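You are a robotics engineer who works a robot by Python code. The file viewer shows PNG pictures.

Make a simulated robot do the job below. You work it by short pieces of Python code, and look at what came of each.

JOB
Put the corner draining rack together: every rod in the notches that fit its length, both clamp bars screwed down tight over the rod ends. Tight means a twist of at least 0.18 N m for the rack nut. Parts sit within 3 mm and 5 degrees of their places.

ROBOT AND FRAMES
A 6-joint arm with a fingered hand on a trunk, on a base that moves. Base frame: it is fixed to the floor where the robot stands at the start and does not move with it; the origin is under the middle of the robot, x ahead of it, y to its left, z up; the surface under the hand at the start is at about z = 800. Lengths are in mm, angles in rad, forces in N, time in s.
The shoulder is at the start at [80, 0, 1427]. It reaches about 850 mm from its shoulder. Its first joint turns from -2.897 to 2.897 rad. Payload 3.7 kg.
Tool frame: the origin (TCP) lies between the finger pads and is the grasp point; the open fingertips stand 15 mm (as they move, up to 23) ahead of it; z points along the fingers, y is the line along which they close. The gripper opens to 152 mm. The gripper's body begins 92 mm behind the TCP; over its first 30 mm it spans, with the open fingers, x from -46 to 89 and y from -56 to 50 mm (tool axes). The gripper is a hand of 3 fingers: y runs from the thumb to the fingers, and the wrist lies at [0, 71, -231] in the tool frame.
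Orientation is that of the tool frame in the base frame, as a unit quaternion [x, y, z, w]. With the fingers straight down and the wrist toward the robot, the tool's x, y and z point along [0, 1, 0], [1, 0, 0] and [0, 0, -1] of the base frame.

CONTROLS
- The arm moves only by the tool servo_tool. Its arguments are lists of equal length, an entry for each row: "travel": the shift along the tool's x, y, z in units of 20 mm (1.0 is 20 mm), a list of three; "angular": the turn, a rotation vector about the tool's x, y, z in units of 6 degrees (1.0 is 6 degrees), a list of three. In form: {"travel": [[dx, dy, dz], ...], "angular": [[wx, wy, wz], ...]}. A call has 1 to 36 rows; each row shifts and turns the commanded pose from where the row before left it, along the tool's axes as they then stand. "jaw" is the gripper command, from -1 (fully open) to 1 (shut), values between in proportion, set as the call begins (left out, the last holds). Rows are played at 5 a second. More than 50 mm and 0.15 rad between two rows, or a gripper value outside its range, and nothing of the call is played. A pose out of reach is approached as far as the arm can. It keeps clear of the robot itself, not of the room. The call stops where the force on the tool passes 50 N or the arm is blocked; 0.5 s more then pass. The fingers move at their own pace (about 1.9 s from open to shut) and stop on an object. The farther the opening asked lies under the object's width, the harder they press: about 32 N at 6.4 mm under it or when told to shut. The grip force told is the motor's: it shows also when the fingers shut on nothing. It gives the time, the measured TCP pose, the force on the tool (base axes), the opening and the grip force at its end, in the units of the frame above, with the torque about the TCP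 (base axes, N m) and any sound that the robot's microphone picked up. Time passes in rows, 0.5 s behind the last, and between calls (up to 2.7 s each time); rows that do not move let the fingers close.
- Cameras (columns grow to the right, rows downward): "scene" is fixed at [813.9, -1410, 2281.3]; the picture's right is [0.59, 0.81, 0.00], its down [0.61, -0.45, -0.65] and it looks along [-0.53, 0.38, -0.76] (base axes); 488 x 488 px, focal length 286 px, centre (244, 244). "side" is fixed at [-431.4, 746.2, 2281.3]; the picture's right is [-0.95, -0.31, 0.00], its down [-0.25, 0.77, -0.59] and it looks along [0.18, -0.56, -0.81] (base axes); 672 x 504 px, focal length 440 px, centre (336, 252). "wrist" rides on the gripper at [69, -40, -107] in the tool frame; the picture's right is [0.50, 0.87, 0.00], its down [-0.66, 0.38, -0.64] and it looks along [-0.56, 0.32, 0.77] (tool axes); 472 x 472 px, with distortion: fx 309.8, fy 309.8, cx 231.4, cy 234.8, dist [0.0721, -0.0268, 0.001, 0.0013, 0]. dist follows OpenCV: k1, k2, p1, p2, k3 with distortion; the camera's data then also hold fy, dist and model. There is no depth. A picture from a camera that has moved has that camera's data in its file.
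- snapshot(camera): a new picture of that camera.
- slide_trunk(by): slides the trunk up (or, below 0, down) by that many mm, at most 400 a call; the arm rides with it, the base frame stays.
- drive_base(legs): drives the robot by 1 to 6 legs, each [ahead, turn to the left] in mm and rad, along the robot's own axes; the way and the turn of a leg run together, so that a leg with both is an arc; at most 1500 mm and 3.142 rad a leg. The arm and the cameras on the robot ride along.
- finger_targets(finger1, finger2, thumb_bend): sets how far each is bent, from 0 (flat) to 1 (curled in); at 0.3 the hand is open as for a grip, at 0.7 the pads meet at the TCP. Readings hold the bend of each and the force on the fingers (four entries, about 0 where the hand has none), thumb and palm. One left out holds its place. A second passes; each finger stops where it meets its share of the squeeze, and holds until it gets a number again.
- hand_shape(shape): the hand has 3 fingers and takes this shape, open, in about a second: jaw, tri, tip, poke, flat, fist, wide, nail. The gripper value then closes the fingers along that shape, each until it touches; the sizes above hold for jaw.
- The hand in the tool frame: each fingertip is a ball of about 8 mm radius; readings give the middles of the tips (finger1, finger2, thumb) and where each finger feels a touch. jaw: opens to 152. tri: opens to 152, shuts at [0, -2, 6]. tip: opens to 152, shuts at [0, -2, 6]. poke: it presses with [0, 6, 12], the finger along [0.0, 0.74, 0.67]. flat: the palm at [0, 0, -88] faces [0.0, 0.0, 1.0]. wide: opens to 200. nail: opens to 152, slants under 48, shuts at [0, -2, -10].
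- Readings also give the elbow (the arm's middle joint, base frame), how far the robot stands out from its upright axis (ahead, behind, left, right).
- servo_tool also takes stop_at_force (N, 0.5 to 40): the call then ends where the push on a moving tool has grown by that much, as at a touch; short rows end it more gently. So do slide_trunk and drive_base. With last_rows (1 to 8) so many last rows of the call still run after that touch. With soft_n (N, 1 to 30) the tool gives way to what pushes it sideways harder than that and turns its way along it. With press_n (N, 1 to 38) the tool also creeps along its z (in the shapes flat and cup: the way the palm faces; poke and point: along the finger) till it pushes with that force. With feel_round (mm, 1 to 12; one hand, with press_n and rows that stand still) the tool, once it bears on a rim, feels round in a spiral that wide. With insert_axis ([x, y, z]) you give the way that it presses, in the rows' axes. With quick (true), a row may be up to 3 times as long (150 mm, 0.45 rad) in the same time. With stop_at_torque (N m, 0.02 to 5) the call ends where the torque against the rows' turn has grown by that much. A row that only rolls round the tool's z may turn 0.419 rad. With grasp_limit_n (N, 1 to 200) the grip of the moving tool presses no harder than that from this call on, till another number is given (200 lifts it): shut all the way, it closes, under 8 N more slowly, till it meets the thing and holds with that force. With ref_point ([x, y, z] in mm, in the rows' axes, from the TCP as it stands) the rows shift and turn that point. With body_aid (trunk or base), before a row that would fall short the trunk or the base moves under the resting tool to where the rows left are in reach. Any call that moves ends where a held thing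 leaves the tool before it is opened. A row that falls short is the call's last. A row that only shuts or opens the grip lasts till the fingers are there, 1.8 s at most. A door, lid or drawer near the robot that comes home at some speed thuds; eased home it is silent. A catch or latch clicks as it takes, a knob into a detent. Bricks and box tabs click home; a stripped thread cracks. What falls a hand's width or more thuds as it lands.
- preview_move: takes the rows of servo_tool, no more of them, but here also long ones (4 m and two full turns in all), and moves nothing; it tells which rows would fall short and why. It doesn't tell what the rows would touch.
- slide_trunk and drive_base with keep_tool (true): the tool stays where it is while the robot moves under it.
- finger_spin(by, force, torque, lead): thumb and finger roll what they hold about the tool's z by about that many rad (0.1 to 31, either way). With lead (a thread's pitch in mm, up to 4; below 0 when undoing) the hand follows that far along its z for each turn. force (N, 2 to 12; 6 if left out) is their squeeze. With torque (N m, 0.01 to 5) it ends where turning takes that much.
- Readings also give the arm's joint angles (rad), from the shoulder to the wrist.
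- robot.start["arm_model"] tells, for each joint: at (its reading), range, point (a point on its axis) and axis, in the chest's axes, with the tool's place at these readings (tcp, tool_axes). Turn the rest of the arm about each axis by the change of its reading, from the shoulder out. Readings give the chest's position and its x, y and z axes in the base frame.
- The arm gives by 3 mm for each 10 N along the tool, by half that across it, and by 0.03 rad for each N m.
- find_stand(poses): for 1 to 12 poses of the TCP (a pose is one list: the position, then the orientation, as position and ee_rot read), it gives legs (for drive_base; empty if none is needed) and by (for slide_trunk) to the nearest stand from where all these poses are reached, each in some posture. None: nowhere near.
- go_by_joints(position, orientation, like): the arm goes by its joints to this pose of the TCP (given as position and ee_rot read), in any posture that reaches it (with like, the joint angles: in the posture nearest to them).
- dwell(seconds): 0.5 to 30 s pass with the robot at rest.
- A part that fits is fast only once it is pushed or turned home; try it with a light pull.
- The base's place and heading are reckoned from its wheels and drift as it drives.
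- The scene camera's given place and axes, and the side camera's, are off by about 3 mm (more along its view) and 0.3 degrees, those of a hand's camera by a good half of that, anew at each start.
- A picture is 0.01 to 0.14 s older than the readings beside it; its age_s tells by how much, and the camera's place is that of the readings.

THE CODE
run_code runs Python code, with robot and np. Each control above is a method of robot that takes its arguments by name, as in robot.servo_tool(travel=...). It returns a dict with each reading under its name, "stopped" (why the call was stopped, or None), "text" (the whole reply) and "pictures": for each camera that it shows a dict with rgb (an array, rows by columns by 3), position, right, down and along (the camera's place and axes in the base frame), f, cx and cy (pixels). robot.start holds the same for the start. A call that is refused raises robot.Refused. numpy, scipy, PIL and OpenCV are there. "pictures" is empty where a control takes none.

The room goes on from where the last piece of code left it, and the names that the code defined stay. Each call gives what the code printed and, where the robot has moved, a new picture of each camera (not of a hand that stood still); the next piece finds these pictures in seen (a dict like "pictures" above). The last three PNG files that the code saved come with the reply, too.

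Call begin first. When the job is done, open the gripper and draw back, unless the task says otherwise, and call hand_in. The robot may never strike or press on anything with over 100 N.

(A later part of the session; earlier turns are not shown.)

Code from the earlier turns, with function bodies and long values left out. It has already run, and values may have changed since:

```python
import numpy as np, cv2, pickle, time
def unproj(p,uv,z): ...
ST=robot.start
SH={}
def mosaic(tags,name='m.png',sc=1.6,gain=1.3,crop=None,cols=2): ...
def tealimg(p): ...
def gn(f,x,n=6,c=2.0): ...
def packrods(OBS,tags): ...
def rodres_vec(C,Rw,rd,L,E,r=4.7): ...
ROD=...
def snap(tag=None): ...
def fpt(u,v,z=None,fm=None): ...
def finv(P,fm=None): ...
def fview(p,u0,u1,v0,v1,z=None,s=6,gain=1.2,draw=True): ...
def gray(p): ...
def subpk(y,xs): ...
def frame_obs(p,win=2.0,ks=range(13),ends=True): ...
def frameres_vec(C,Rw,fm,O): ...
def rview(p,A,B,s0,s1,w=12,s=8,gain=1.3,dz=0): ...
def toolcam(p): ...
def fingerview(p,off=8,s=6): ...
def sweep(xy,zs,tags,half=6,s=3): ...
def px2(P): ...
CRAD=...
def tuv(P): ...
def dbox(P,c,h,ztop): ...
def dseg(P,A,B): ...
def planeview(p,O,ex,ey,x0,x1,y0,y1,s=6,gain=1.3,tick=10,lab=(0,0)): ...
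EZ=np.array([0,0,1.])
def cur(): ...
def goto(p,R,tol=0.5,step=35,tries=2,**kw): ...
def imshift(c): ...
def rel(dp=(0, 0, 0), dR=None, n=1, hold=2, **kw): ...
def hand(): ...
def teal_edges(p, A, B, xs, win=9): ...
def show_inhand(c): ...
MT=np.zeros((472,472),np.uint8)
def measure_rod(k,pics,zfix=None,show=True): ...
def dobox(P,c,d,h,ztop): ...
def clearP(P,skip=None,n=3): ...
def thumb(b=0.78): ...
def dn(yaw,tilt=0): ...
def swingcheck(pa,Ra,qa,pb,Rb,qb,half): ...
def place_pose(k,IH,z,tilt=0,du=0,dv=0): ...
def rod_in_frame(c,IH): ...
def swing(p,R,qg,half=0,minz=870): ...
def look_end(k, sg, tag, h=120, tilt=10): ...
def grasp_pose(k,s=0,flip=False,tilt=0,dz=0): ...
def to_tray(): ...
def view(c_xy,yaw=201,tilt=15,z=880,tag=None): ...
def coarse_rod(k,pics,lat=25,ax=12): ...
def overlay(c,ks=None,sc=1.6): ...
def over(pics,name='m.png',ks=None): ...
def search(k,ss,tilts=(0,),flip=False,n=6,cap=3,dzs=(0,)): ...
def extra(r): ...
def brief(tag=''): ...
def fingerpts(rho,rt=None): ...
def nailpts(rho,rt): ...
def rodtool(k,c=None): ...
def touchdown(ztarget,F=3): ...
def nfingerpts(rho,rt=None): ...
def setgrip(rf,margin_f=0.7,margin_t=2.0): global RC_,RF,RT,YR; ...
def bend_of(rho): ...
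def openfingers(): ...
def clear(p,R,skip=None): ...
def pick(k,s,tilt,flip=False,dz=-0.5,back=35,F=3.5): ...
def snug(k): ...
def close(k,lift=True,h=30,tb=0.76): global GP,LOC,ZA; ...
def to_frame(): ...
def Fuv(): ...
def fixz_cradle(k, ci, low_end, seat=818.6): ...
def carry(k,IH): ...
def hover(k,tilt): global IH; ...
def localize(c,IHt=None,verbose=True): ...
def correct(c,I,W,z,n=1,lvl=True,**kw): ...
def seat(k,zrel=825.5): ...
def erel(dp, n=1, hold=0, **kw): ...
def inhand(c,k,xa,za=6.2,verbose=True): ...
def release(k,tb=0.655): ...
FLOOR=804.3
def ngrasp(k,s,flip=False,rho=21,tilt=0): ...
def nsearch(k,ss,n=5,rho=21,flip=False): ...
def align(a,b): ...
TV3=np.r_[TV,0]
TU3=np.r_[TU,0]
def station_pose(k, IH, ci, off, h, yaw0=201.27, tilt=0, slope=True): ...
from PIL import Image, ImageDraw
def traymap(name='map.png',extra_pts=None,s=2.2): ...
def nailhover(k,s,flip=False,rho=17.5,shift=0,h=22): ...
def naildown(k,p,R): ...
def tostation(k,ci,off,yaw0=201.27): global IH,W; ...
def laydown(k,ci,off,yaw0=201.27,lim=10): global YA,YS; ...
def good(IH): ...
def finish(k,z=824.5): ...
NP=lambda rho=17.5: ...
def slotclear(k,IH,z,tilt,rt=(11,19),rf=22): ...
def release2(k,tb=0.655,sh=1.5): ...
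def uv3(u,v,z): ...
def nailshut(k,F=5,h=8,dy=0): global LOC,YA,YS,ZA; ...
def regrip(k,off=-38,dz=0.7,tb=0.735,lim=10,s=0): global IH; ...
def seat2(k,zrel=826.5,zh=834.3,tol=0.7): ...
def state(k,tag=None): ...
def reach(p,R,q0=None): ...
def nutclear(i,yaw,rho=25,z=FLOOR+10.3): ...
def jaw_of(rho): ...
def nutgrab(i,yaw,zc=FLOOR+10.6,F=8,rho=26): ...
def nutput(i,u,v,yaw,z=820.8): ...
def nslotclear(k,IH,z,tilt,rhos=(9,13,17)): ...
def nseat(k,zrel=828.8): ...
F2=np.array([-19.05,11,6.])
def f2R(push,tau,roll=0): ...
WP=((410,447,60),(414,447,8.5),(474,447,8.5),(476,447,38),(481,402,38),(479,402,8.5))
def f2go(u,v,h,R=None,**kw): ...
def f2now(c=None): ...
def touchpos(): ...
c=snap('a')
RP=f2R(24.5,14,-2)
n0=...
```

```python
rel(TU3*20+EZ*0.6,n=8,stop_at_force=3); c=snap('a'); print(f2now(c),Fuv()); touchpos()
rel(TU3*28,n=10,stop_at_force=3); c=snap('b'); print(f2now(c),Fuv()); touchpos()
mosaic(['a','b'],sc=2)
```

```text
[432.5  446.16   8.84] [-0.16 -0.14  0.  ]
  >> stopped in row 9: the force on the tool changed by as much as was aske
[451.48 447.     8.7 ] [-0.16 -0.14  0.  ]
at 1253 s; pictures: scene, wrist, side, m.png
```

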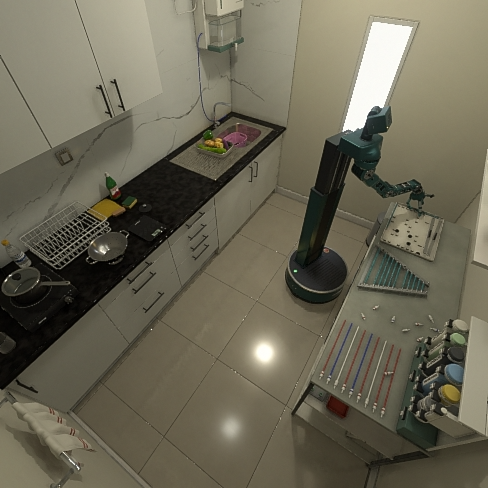

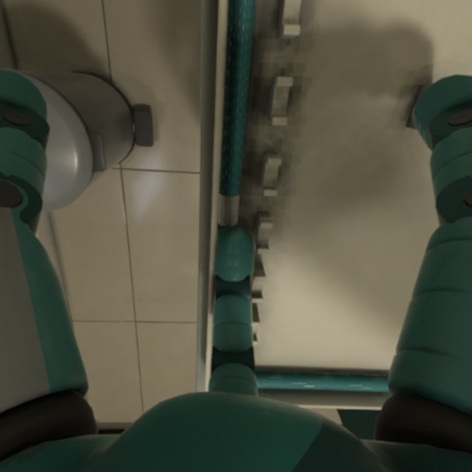

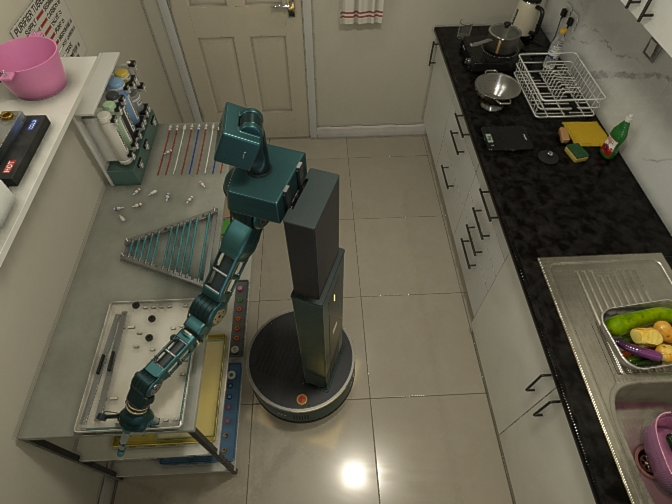

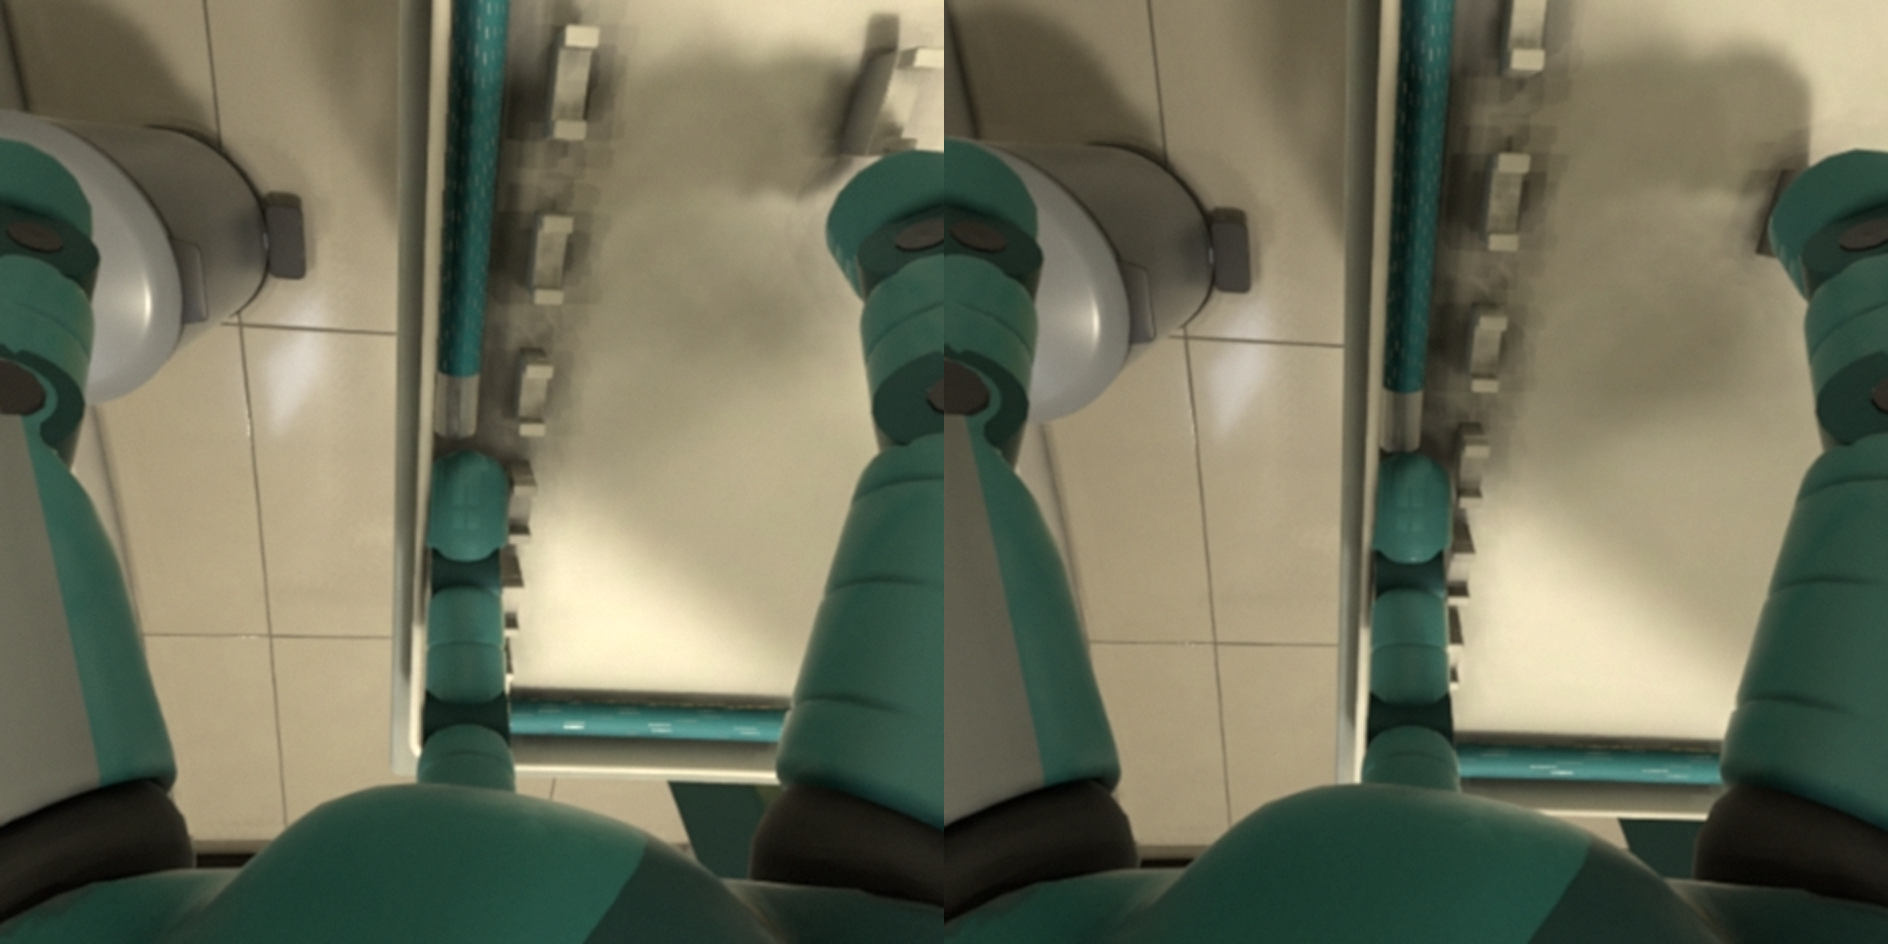

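```python
RP=f2R(25.5,23,-1); print([reach(uv3(u,v,FLOOR+h)-RP@F2,RP) for u,v,h in ((452,446.5,9),(472,446.5,9))])
f2go(451,446.3,9.6,step=3,tries=1,stop_at_force=3); print(f2now(),Fuv()); touchpos()
f2go(466,446.4,9.0,step=2,tries=1,stop_at_force=3); print(f2now(),Fuv()); touchpos(); snap('a')
for i in range(6):
    rel(TU3*1.5,hold=2); n0=f2now(); print(n0,Fuv()); touchpos()
    if ST['finger forces'][1]>1.5: break
snap('b'); mosaic(['a','b'],sc=2)
```

```text
[(0.0, array([-1.35,  0.64,  0.  ,  0.99, -0.2 , -0.71,  2.95])), (0.0, array([-1.32,  0.69,  0.  ,  0.89, -0.17, -0.65,  2.91]))]
[451.21 445.26   9.8 ] [-0.11 -0.03  0.16]
[466.44 447.46   8.49] [-0.51 -0.49 -0.02]
   touch 1 [465.62 454.78  10.32] ff [0.0, 0.8, 0.1, 0.1, 0.0, 0.0]
  >> touch: [-, [-21.6, 3.6, 4.3], -]
[467.   448.19   9.11] [ 0.03 -0.51  0.29]
   touch 1 [467.16 455.93  11.16] ff [0.0, 0.4, 0.1, 0.1, 0.0, 0.0]
[468.62 447.9    9.65] [-0.83 -0.5   0.54]
  >> touch: [-, [-22.8, 5.2, 5.5], -]
[470.33 447.62   8.91] [-0.48 -1.05 -0.14]
   touch 1 [469.32 454.47   9.13] ff [0.1, 0.7, 0.1, 0.0, 0.1, 0.1]
  >> touch: [-, [-19.6, 5.5, 10.0], -]
[470.74 447.69   9.08] [-1.89 -1.43  0.68]
   touch 1 [474.03 452.94   6.22] ff [0.0, 1.3, 0.0, 0.0, 0.0, 0.0]
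  >> touch: [-, [-13.0, 7.6, 8.5], -]
[471.74 447.82   8.57] [-3.34 -0.53  0.81]
   touch 1 [479.09 448.28   8.96] ff [0.0, 3.4, 0.0, 0.0, 0.0, 0.0]
at 1262 s; pictures: scene, wrist, side, m.png
```

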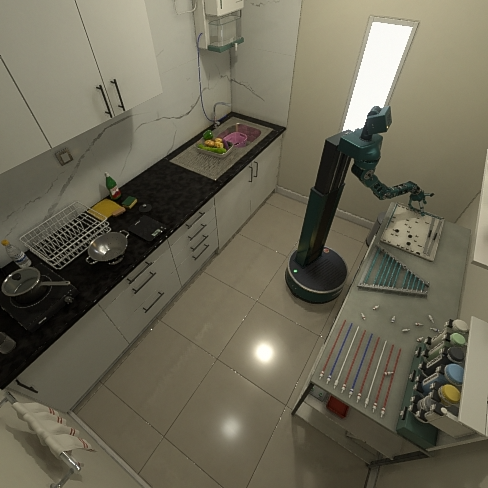

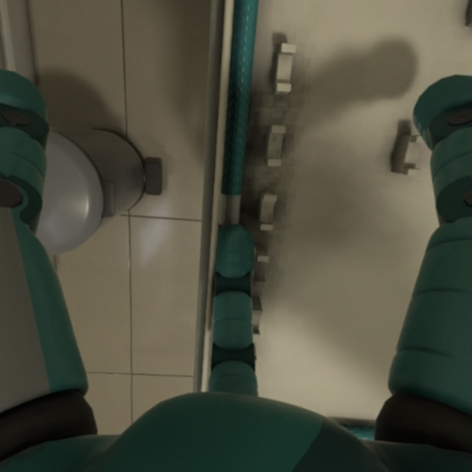

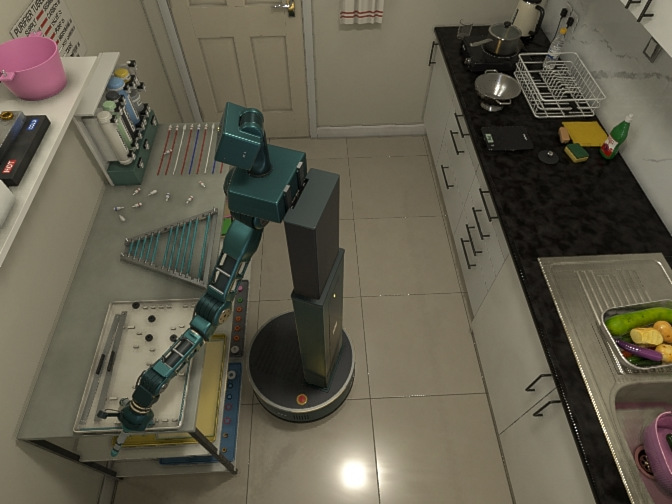

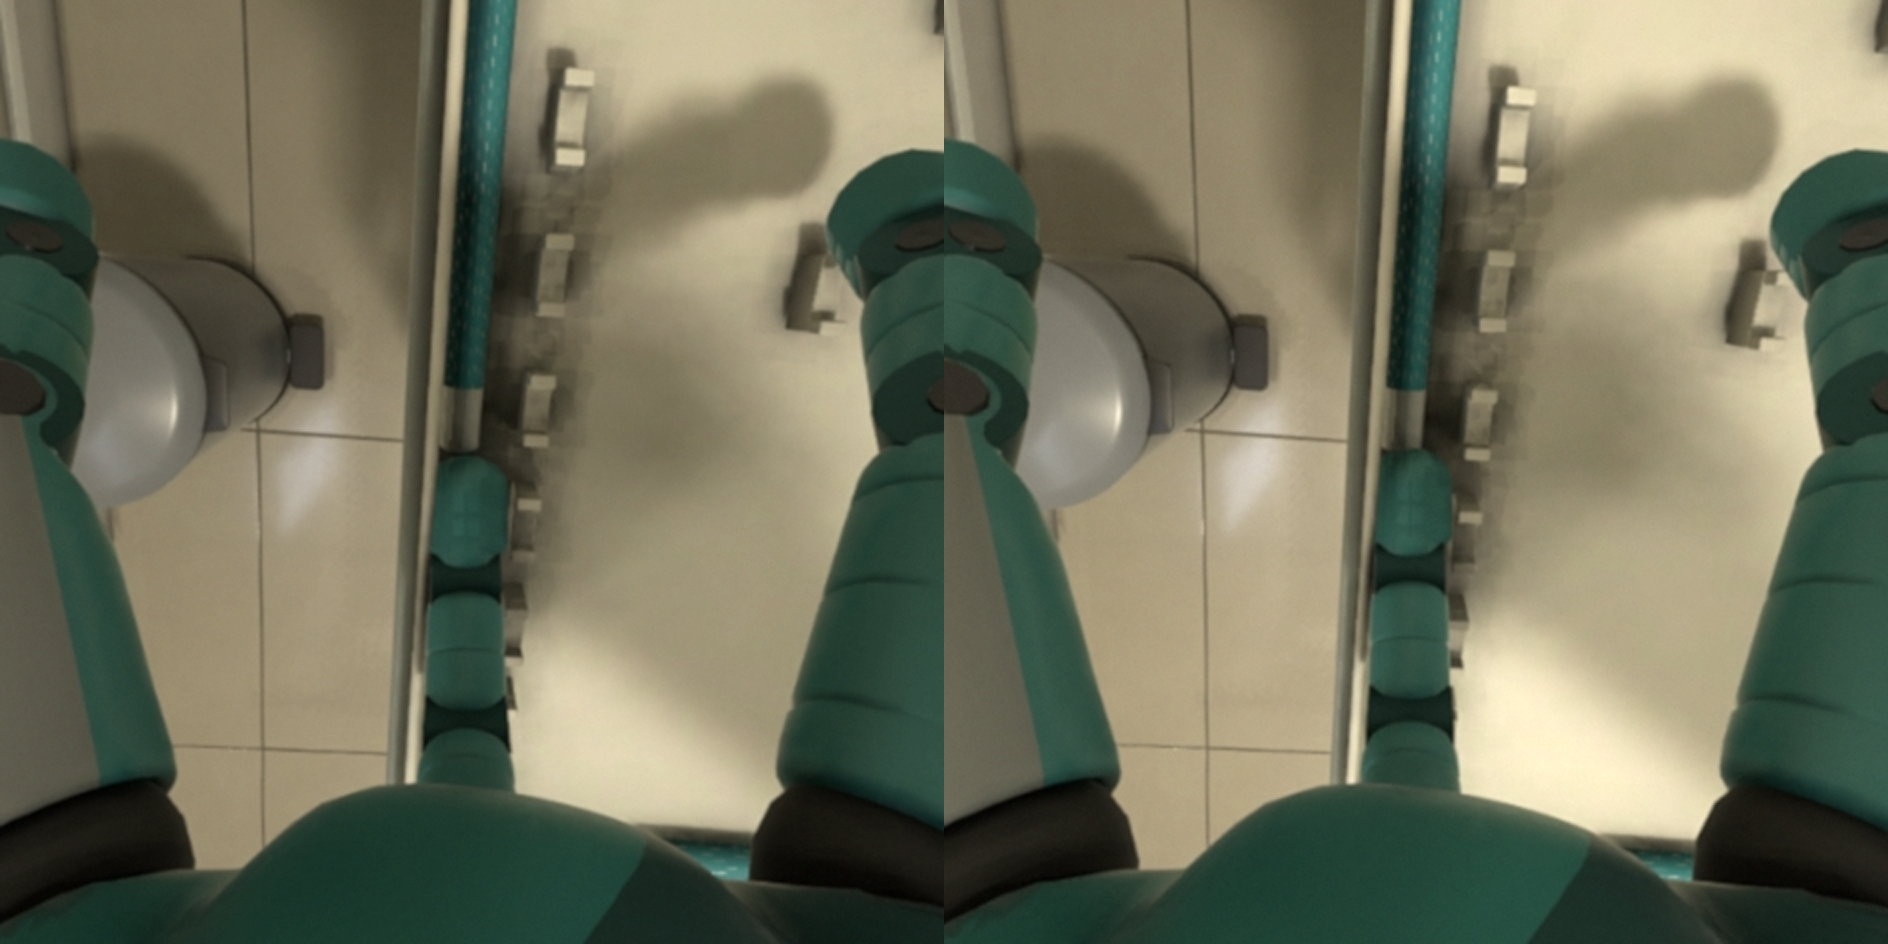

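```python
rel(-TU3*3-TV3*0.8,hold=1); rel((0,0,-2.0),n=3,stop_at_force=1.5); print(f2now(),Fuv()); touchpos()
for i in range(5):
    rel(TU3*1.3+EZ*(0.3 if i==0 else 0),hold=2); n0=f2now(); print(n0,Fuv()); touchpos()
    if -Fuv()[0]>3.3: break
snap('a')
rel(TU3*0.3-TV3*0.7+EZ*6,n=3,hold=3); c=snap('b'); print(f2now(c),Fuv()); touchpos()
mosaic(['a','b'],sc=3,crop=(150,100,350,300))
```

```text
>> touch: [-, [-19.9, 5.1, 15.7], -]
[469.83 447.21   8.22] [-0.36  0.15  0.75]
   touch 1 [475.26 453.04   0.09] ff [0.0, 0.9, 0.0, 0.0, 0.0, 0.0]
  >> touch: [-, [-19.3, 6.2, 14.5], -]
[471.4  447.51   8.52] [-0.56  0.4   2.44]
   touch 1 [476.43 452.06   1.49] ff [0.0, 2.4, 0.1, 0.1, 0.0, 0.0]
  >> touch: [-, [-18.9, 6.9, 15.0], -]
[471.83 447.32   8.24] [-1.18  0.23  3.69]
   touch 1 [477.1  451.08   0.76] ff [0.0, 4.1, 0.0, 0.1, 0.0, 0.0]
  >> touch: [-, [-17.1, 6.4, 12.9], -]
[473.   447.03   7.85] [-2.39  0.25  2.68]
   touch 1 [479.14 450.42   3.01] ff [0.0, 4.9, 0.0, 0.1, 0.0, 0.0]
  >> touch: [-, [-16.6, 6.7, 11.1], -]
[473.79 447.52   7.74] [-3.57  0.43  2.41]
   touch 1 [479.5  450.4    4.64] ff [0.1, 5.1, 0.1, 0.0, 0.1, 0.1]
  >> touch: [-, [-13.7, 6.8, 11.2], -]
[474.08 446.31  12.51] [-2.71 -0.02 -0.38]
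   touch 1 [482.2  447.85  10.3 ] ff [0.1, 3.3, 0.0, 0.0, 0.0, 0.1]
at 1269 s; pictures: scene, wrist, side, m.png
```

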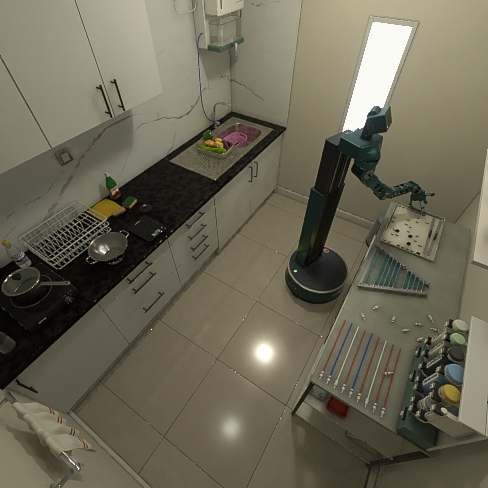

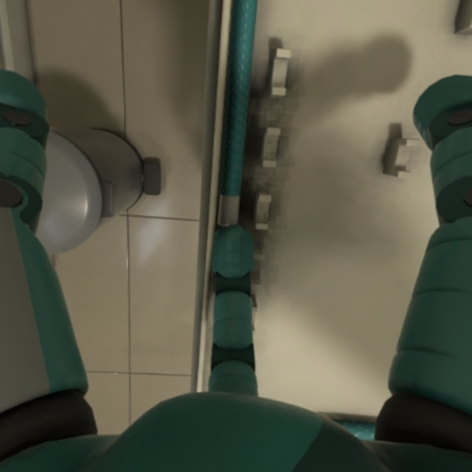

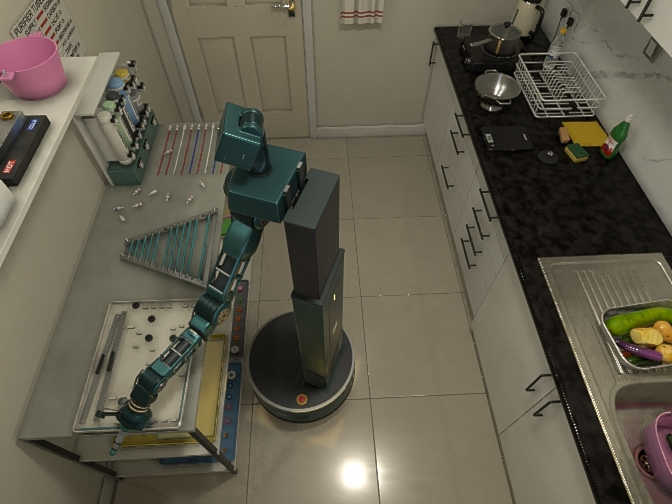

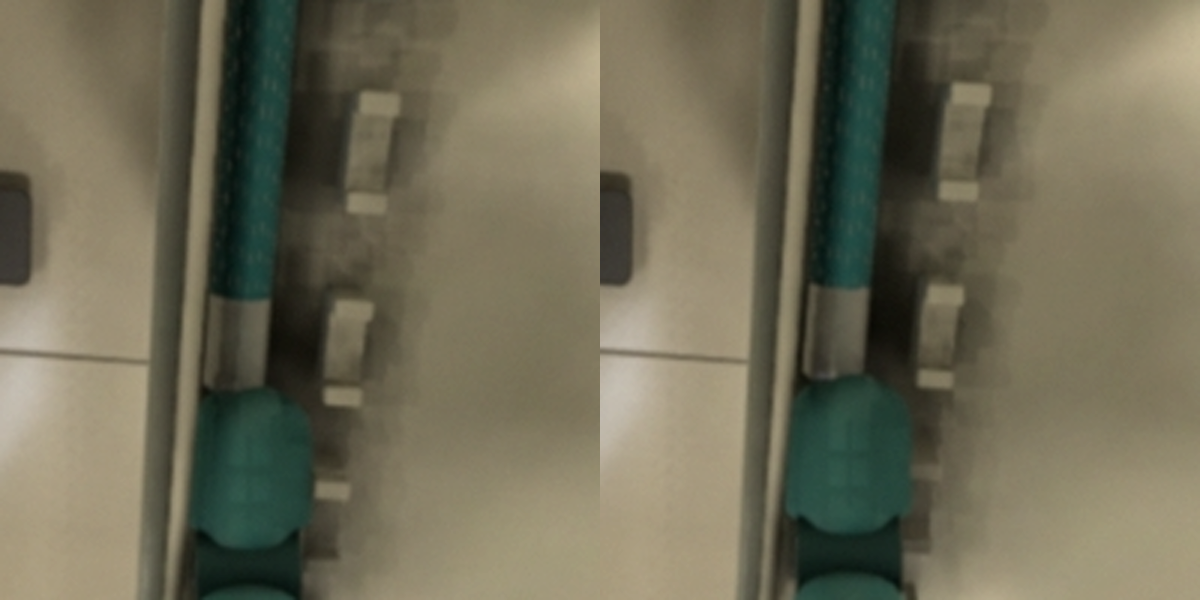

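```python
def keepstep(dp,axis,F=3.6,k=0.6,n=3):
    f=-np.array(ST['mean force'])@axis
    rel(np.array(dp,float)+axis*np.clip((F-f)*k,-1,1.2),n=n,hold=3); c=snap(); print(f2now(c),Fuv(),ST['finger forces'][1]); touchpos(); return c
h0=2.5
for i in range(4):
    h1=h0+7; du=(h1**2-h0**2)/400; h0=h1
    c=keepstep(EZ*7+TU3*du-TV3*(1.0 if i<2 else 0),TU3); SH['s%d'%i]=c
    if ST['finger forces'][1]<1: break
mosaic(['s%d'%j for j in range(i+1)],sc=2,crop=(130,0,360,300),cols=4)
```

```text
[476.86 444.84  20.87] [ 0.17  0.45 -0.25] 0.1
at 1271 s; pictures: scene, wrist, side, m.png
```

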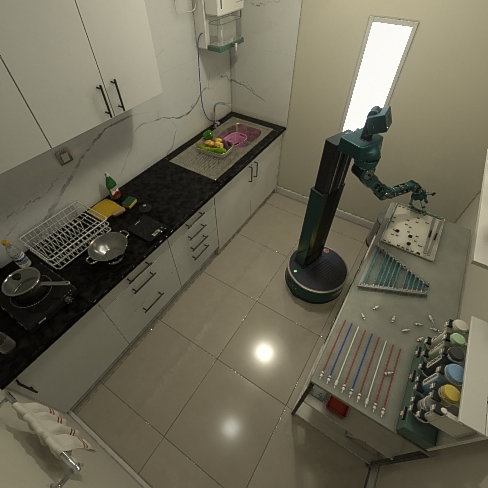

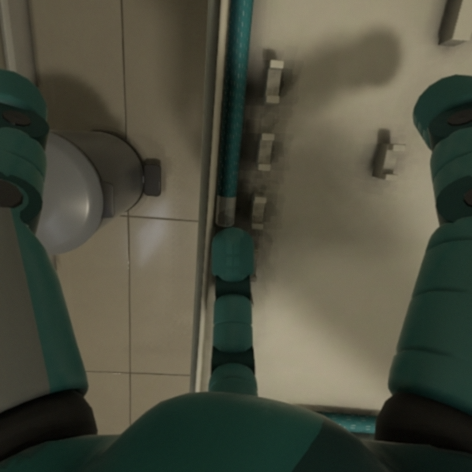

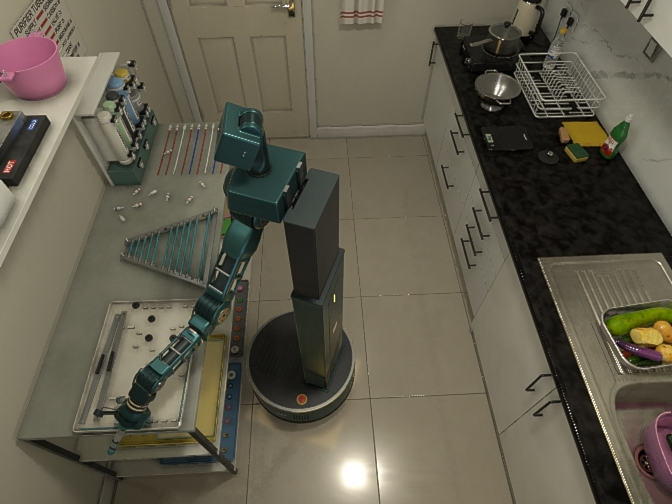

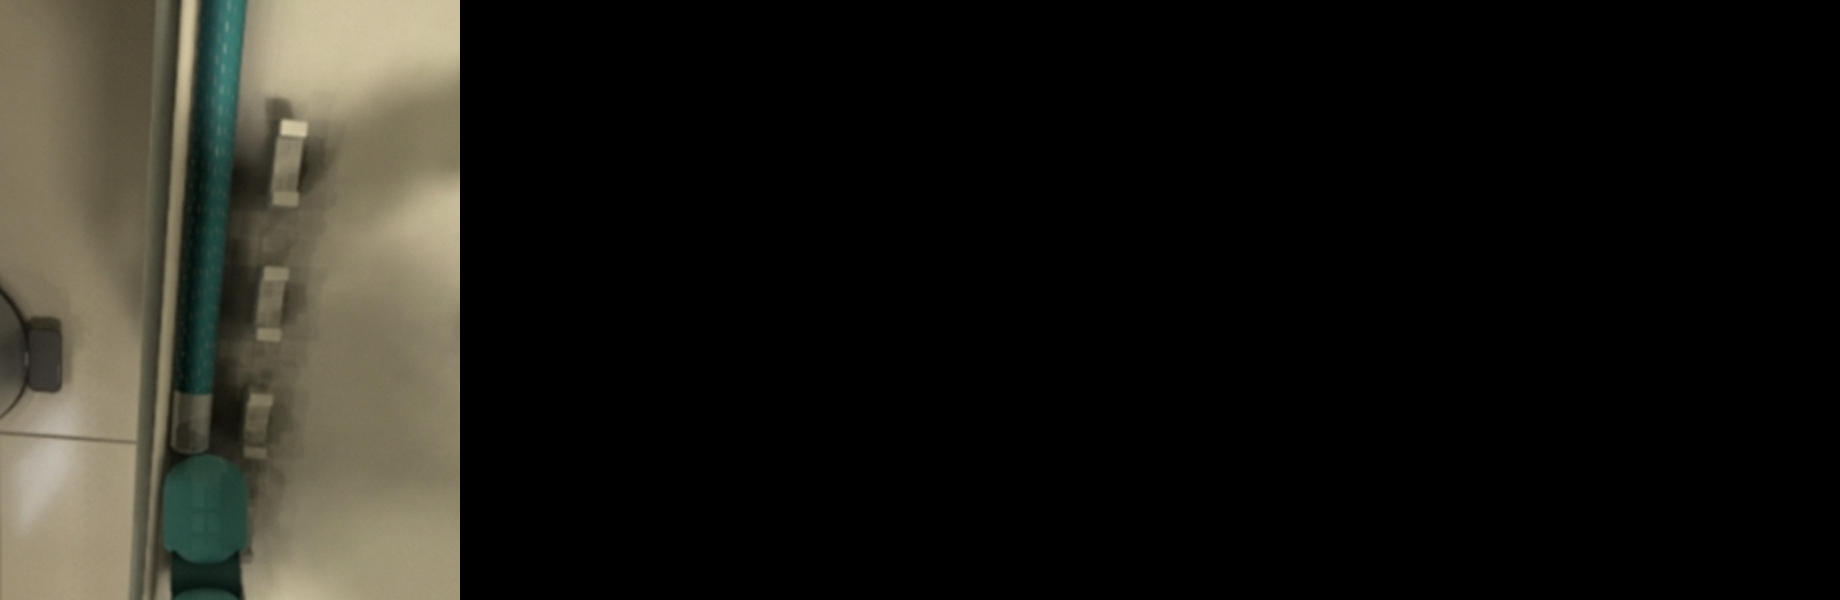

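```python
RP=f2R(25.5,19,-1)
f2go(467,446.6,20,step=3,tries=1); f2go(467,446.8,11,step=3); print(f2now()); touchpos()
def press_to(axis,F=3.0,step=1.2,n=8):
    for i in range(n):
        rel(axis*step,hold=2); f=-np.array(ST['mean force'])@axis; print('  ',f2now(),Fuv()); touchpos()
        if f>F: break
rel((0,0,8.9-f2now()[2]),hold=1); press_to(TU3,2.5); snap('a')
rel(-TV3*3,n=2,hold=2); print(f2now(snap('b')),Fuv()); touchpos()
mosaic(['a','b'],sc=3,crop=(150,100,350,300))
```

```text
[466.25 446.87  10.64]
   [467.75 447.68  10.13] [-0.08  0.47  0.12]
   [468.8  446.97   9.48] [ 0.17 -0.01 -0.04]
   [469.69 447.34   9.65] [-0.56  0.02 -0.1 ]
   [471.66 447.07   9.95] [-0.22  0.24  0.5 ]
   [472.86 447.07   9.94] [0.13 0.2  0.21]
   [472.92 447.56   9.26] [-0.15 -0.02  0.4 ]
   [473.83 447.11   9.61] [-0.27 -0.08 -0.01]
  >> touch: [-, [-14.9, 6.4, 8.1], -]
   [475.1  446.57   9.21] [-1.31 -0.27  0.22]
   touch 1 [481.19 448.95   9.1 ] ff [0.0, 1.4, 0.0, 0.0, 0.0, 0.0]
  >> touch: [-, [-31.9, 27.5, -5.4], -]
[475.8  445.82  10.87] [-0.17  2.23  1.18]
   touch 1 [454.4  436.42  15.47] ff [0.0, 3.5, 0.1, 0.1, 0.0, 0.0]
at 1282 s; pictures: scene, wrist, side, m.png
```

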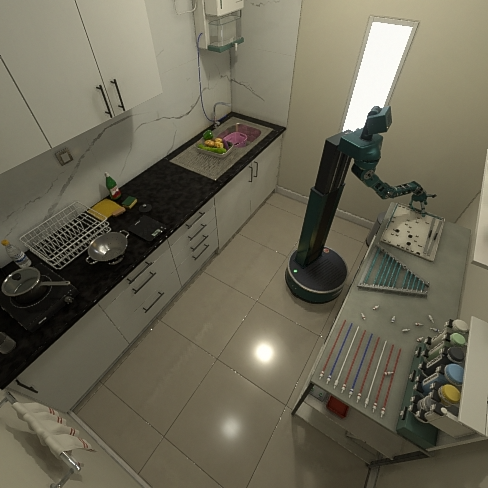

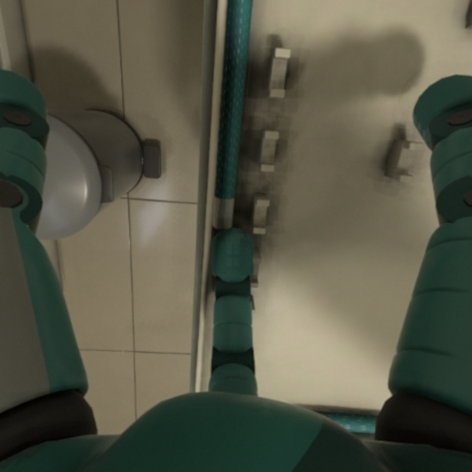

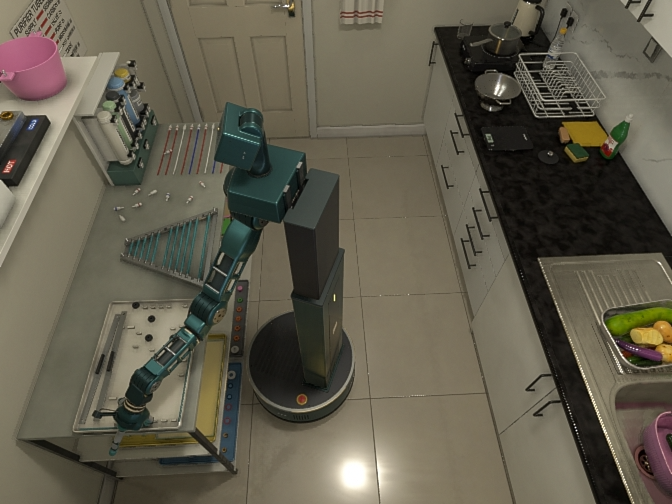

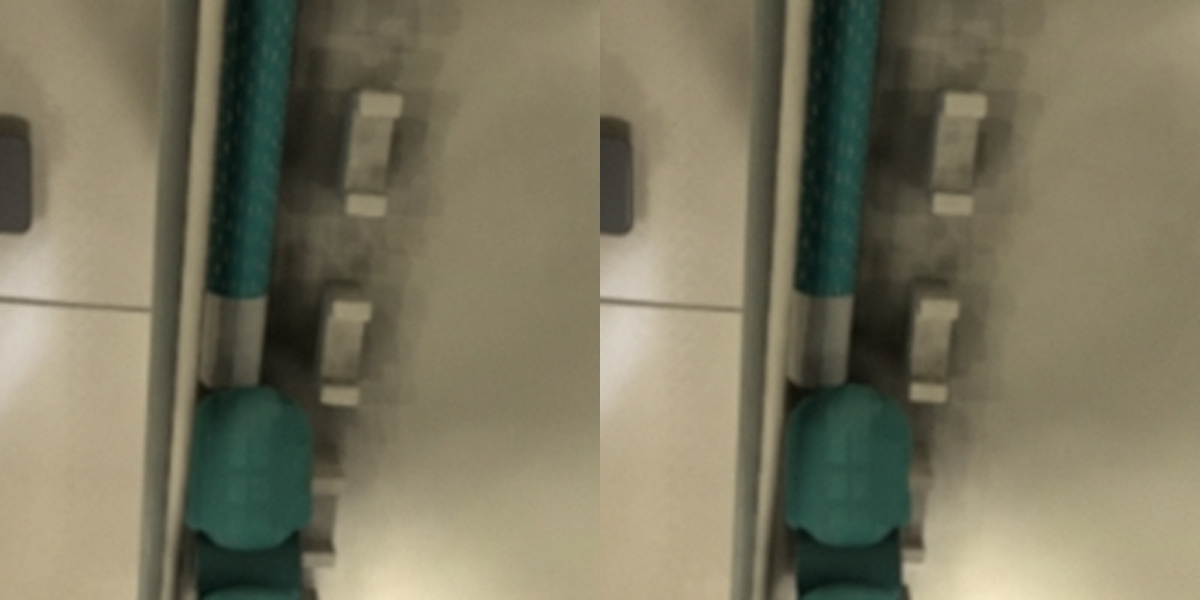

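```python
rel(TV3*2-TU3*4,hold=1); rel((0,0,25),n=3); c=snap('a'); c['mask']=MT
def tview(c,u0,u1,v0,v1,z,s=6,name='t.png',draw=True):
    im=planeview(c,np.array([0,0,z]),TU3,TV3,u0,u1,v0,v1,s=s,gain=1.5,tick=10)
    return im
im=tview(c,440,580,400,475,818.5); print(type(im))
if isinstance(im,np.ndarray): Image.fromarray(im).save('t.png')
else: im.save('t.png')
print(tuv(CRAD[3:7]))
```

```text
<class 'numpy.ndarray'>
[[458.72 432.45]
 [488.88 432.73]
 [518.66 433.15]
 [548.67 433.06]]
at 1284 s; pictures: scene, wrist, side, t.png
```

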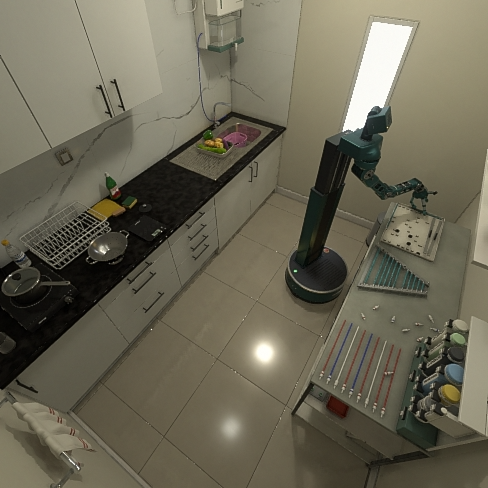

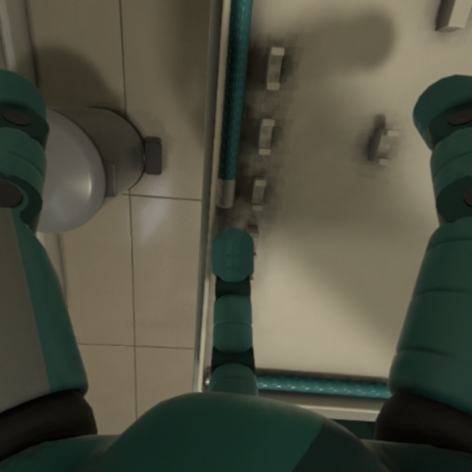

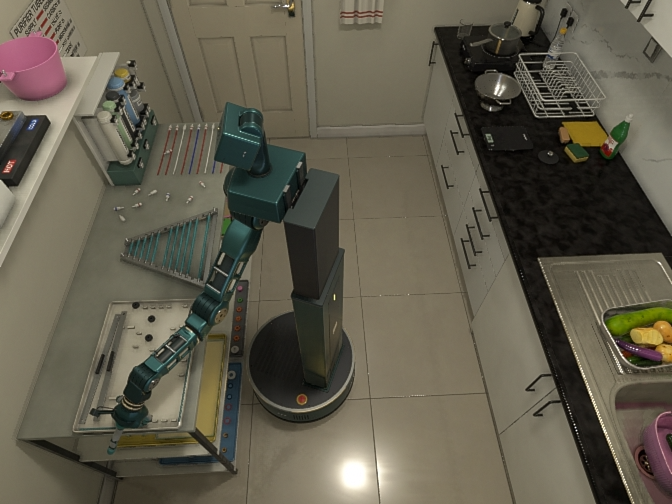

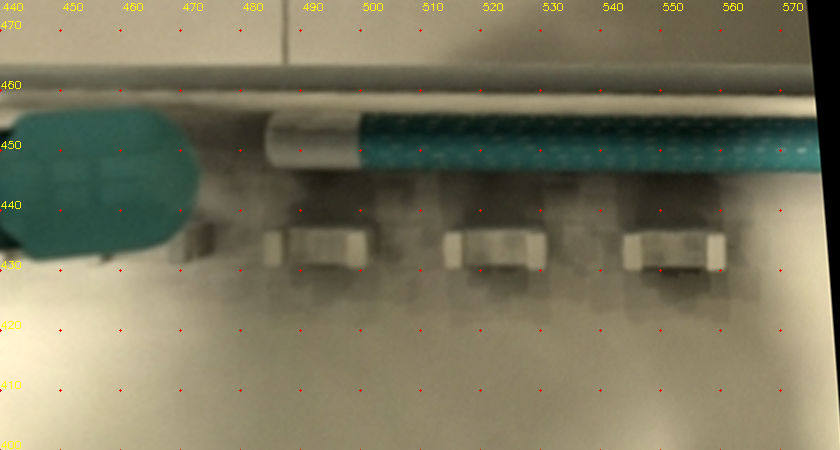

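```python
def endpix(c):
    # row of the sleeve end and its column, and the row of the fingertip's front
    T=tealimg(c); col=T[150:222,218:246]; prof=np.sort(col,1)[:,-10:].mean(1); i=np.argmax(prof<0.5*prof[:8].mean()); y=150+i-(0.5*prof[:8].mean()-prof[i])/(prof[i-1]-prof[i])
    r=T[int(y)-8:int(y)-2,210:254].mean(0); w=np.clip(r-0.5*r.max(),0,None); x=210+(w*np.arange(44)).sum()/w.sum()
    f=T[212:245,229:237].mean(1); j=np.argmax(f>0.5*f[-6:].mean()); yf=212+j-(f[j]-0.5*f[-6:].mean())/(f[j]-f[j-1])
    P=unproj(c,np.array([x,y]),FLOOR+9.7)
    return 'rod px %.1f %.1f finger %.1f  rod end if on floor %s'%(x,y,yf,np.round(tuv(P),1))
def rep(tag=None):
    c=snap(tag); print(np.round(f2now(c),1),np.round(Fuv(),1),ST['finger forces'][1],endpix(c)); touchpos(); return c
def press_to(axis,F=2.0,step=1.2,n=10):
    for i in range(n):
        rel(axis*step,hold=3); rep()
        if -np.array(ST['mean force'])@axis>F: break
RP=f2R(23.5,15,-1); print(reach(uv3(476,447,FLOOR+9)-RP@F2,RP))
f2go(471,447.6,22,step=4,tries=1); f2go(471.5,447.6,10.2,step=3); rep()
press_to(TU3,1.9); snap('a')
rel(-TV3*3.2,n=3,hold=3); rep('b')
mosaic(['a','b'],sc=3,crop=(150,100,350,300))
```

```text
(0.0, array([-1.27,  0.81,  0.  ,  0.71, -0.05, -0.68,  2.89]))
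[471.3 448.7  10.4] [-0.2 -0.   0.2] 0.1 rod px 230.1 190.3 finger 226.4  rod end if on floor [499.5 451.4]
[473.5 447.7  10.4] [-0.1 -0.   0.3] 0.0 rod px 229.0 193.4 finger 225.8  rod end if on floor [500.1 450.8]
[474.5 447.8  10.3] [-0.4  0.2 -0. ] 0.2 rod px 229.9 196.4 finger 227.4  rod end if on floor [499.7 450.5]
[474.5 447.8  10.3] [-0.1 -0.1 -0.4] 0.2 rod px 228.8 196.5 finger 227.3  rod end if on floor [499.6 450.9]
  >> touch: [-, [-13.8, 6.2, 10.5], -]
[475.4 448.   10.3] [-2.  -0.3  0.4] 2.5 rod px 229.4 198.9 finger 227.7  rod end if on floor [499.4 450.9]
   touch 1 [483.22 449.9    7.68] ff [0.1, 2.5, 0.2, 0.0, 0.0, 0.1]
[476.6 444.7   9.8] [-0.1 -0.3  0.8] 0.2 rod px 222.9 200.8 finger 229.8  rod end if on floor [499.7 450.5]
at 1293 s; pictures: scene, wrist, side, m.png
```

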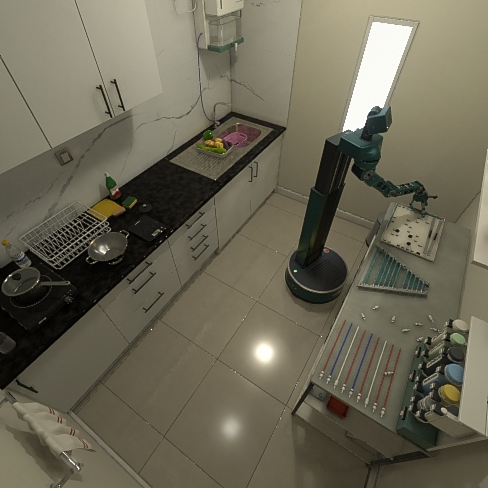

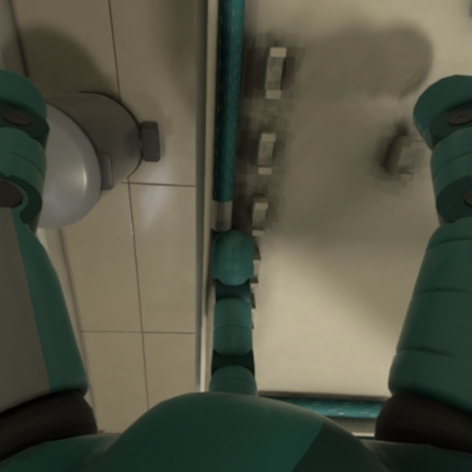

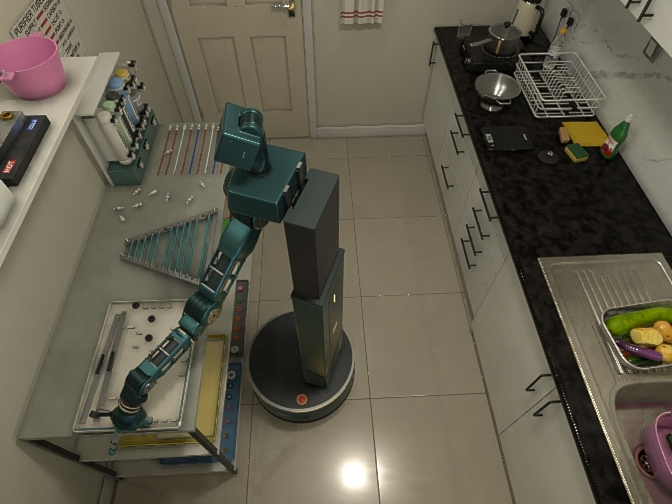

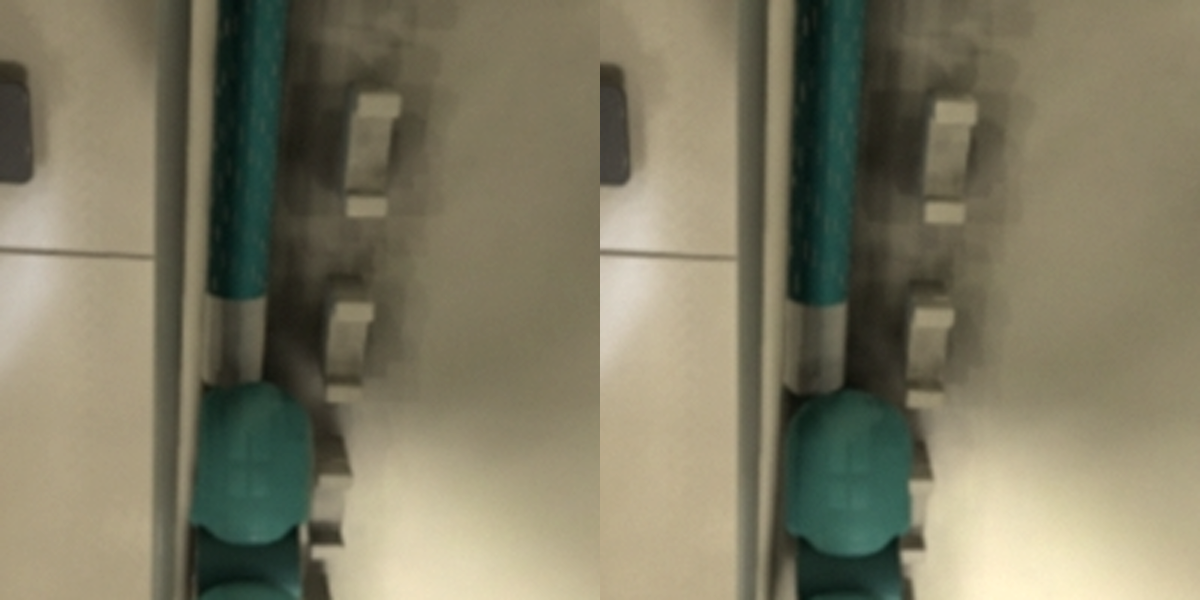

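```python
rel(TV3*2-TU3*3,hold=0); rel((0,0,16),n=3)
def rodv(tag=None):
    c=snap(tag); c['mask']=MT; measure_rod(7,[c]); return c
ROD[7]=np.array([uv3(499.6,451,809.3),uv3(666.7,451,809.3)])
f2go(499,447.5,23,step=5); rodv('a')
def stroke(u,v0,dv):
    f2go(u,v0,21.5,step=3)
    for i in range(6):
        rel((0,0,-1.0),hold=2)
        if ST['finger forces'][1]>0.7: break
    print(f2now(),Fuv()); touchpos()
    rel(TV3*dv,n=4,hold=2); print(f2now(),Fuv()); touchpos(); rel((0,0,4),hold=1)
stroke(499,447.8,-5); rodv('b'); mosaic(['a','b'],sc=2)
```

```text
rod 7 moved [-0.14  0.36 -0.    0.37 -0.98  0.  ] uv [499.6  451.39 666.69 449.95] n [(8, [])] rms 0.03
  >> touch: [-, [-17.9, 6.0, 15.8], -]
[500.14 448.02  19.07] [-0.13 -0.28  1.71]
   touch 1 [505.87 451.91  10.44] ff [0.0, 1.7, 0.0, 0.0, 0.0, 0.0]
  >> touch: [-, [-20.4, 12.5, 10.6], -]
[500.35 443.12  17.9 ] [0.26 0.24 1.19]
   touch 1 [499.71 442.38  12.97] ff [0.0, 1.8, 0.1, 0.1, 0.0, 0.0]
rod 7 moved [ 0.88 -2.31  0.    0.8  -2.11  0.  ] uv [499.58 448.91 666.67 447.69] n [(7, [])] rms 0.04
at 1304 s; pictures: scene, wrist, side, m.png
```

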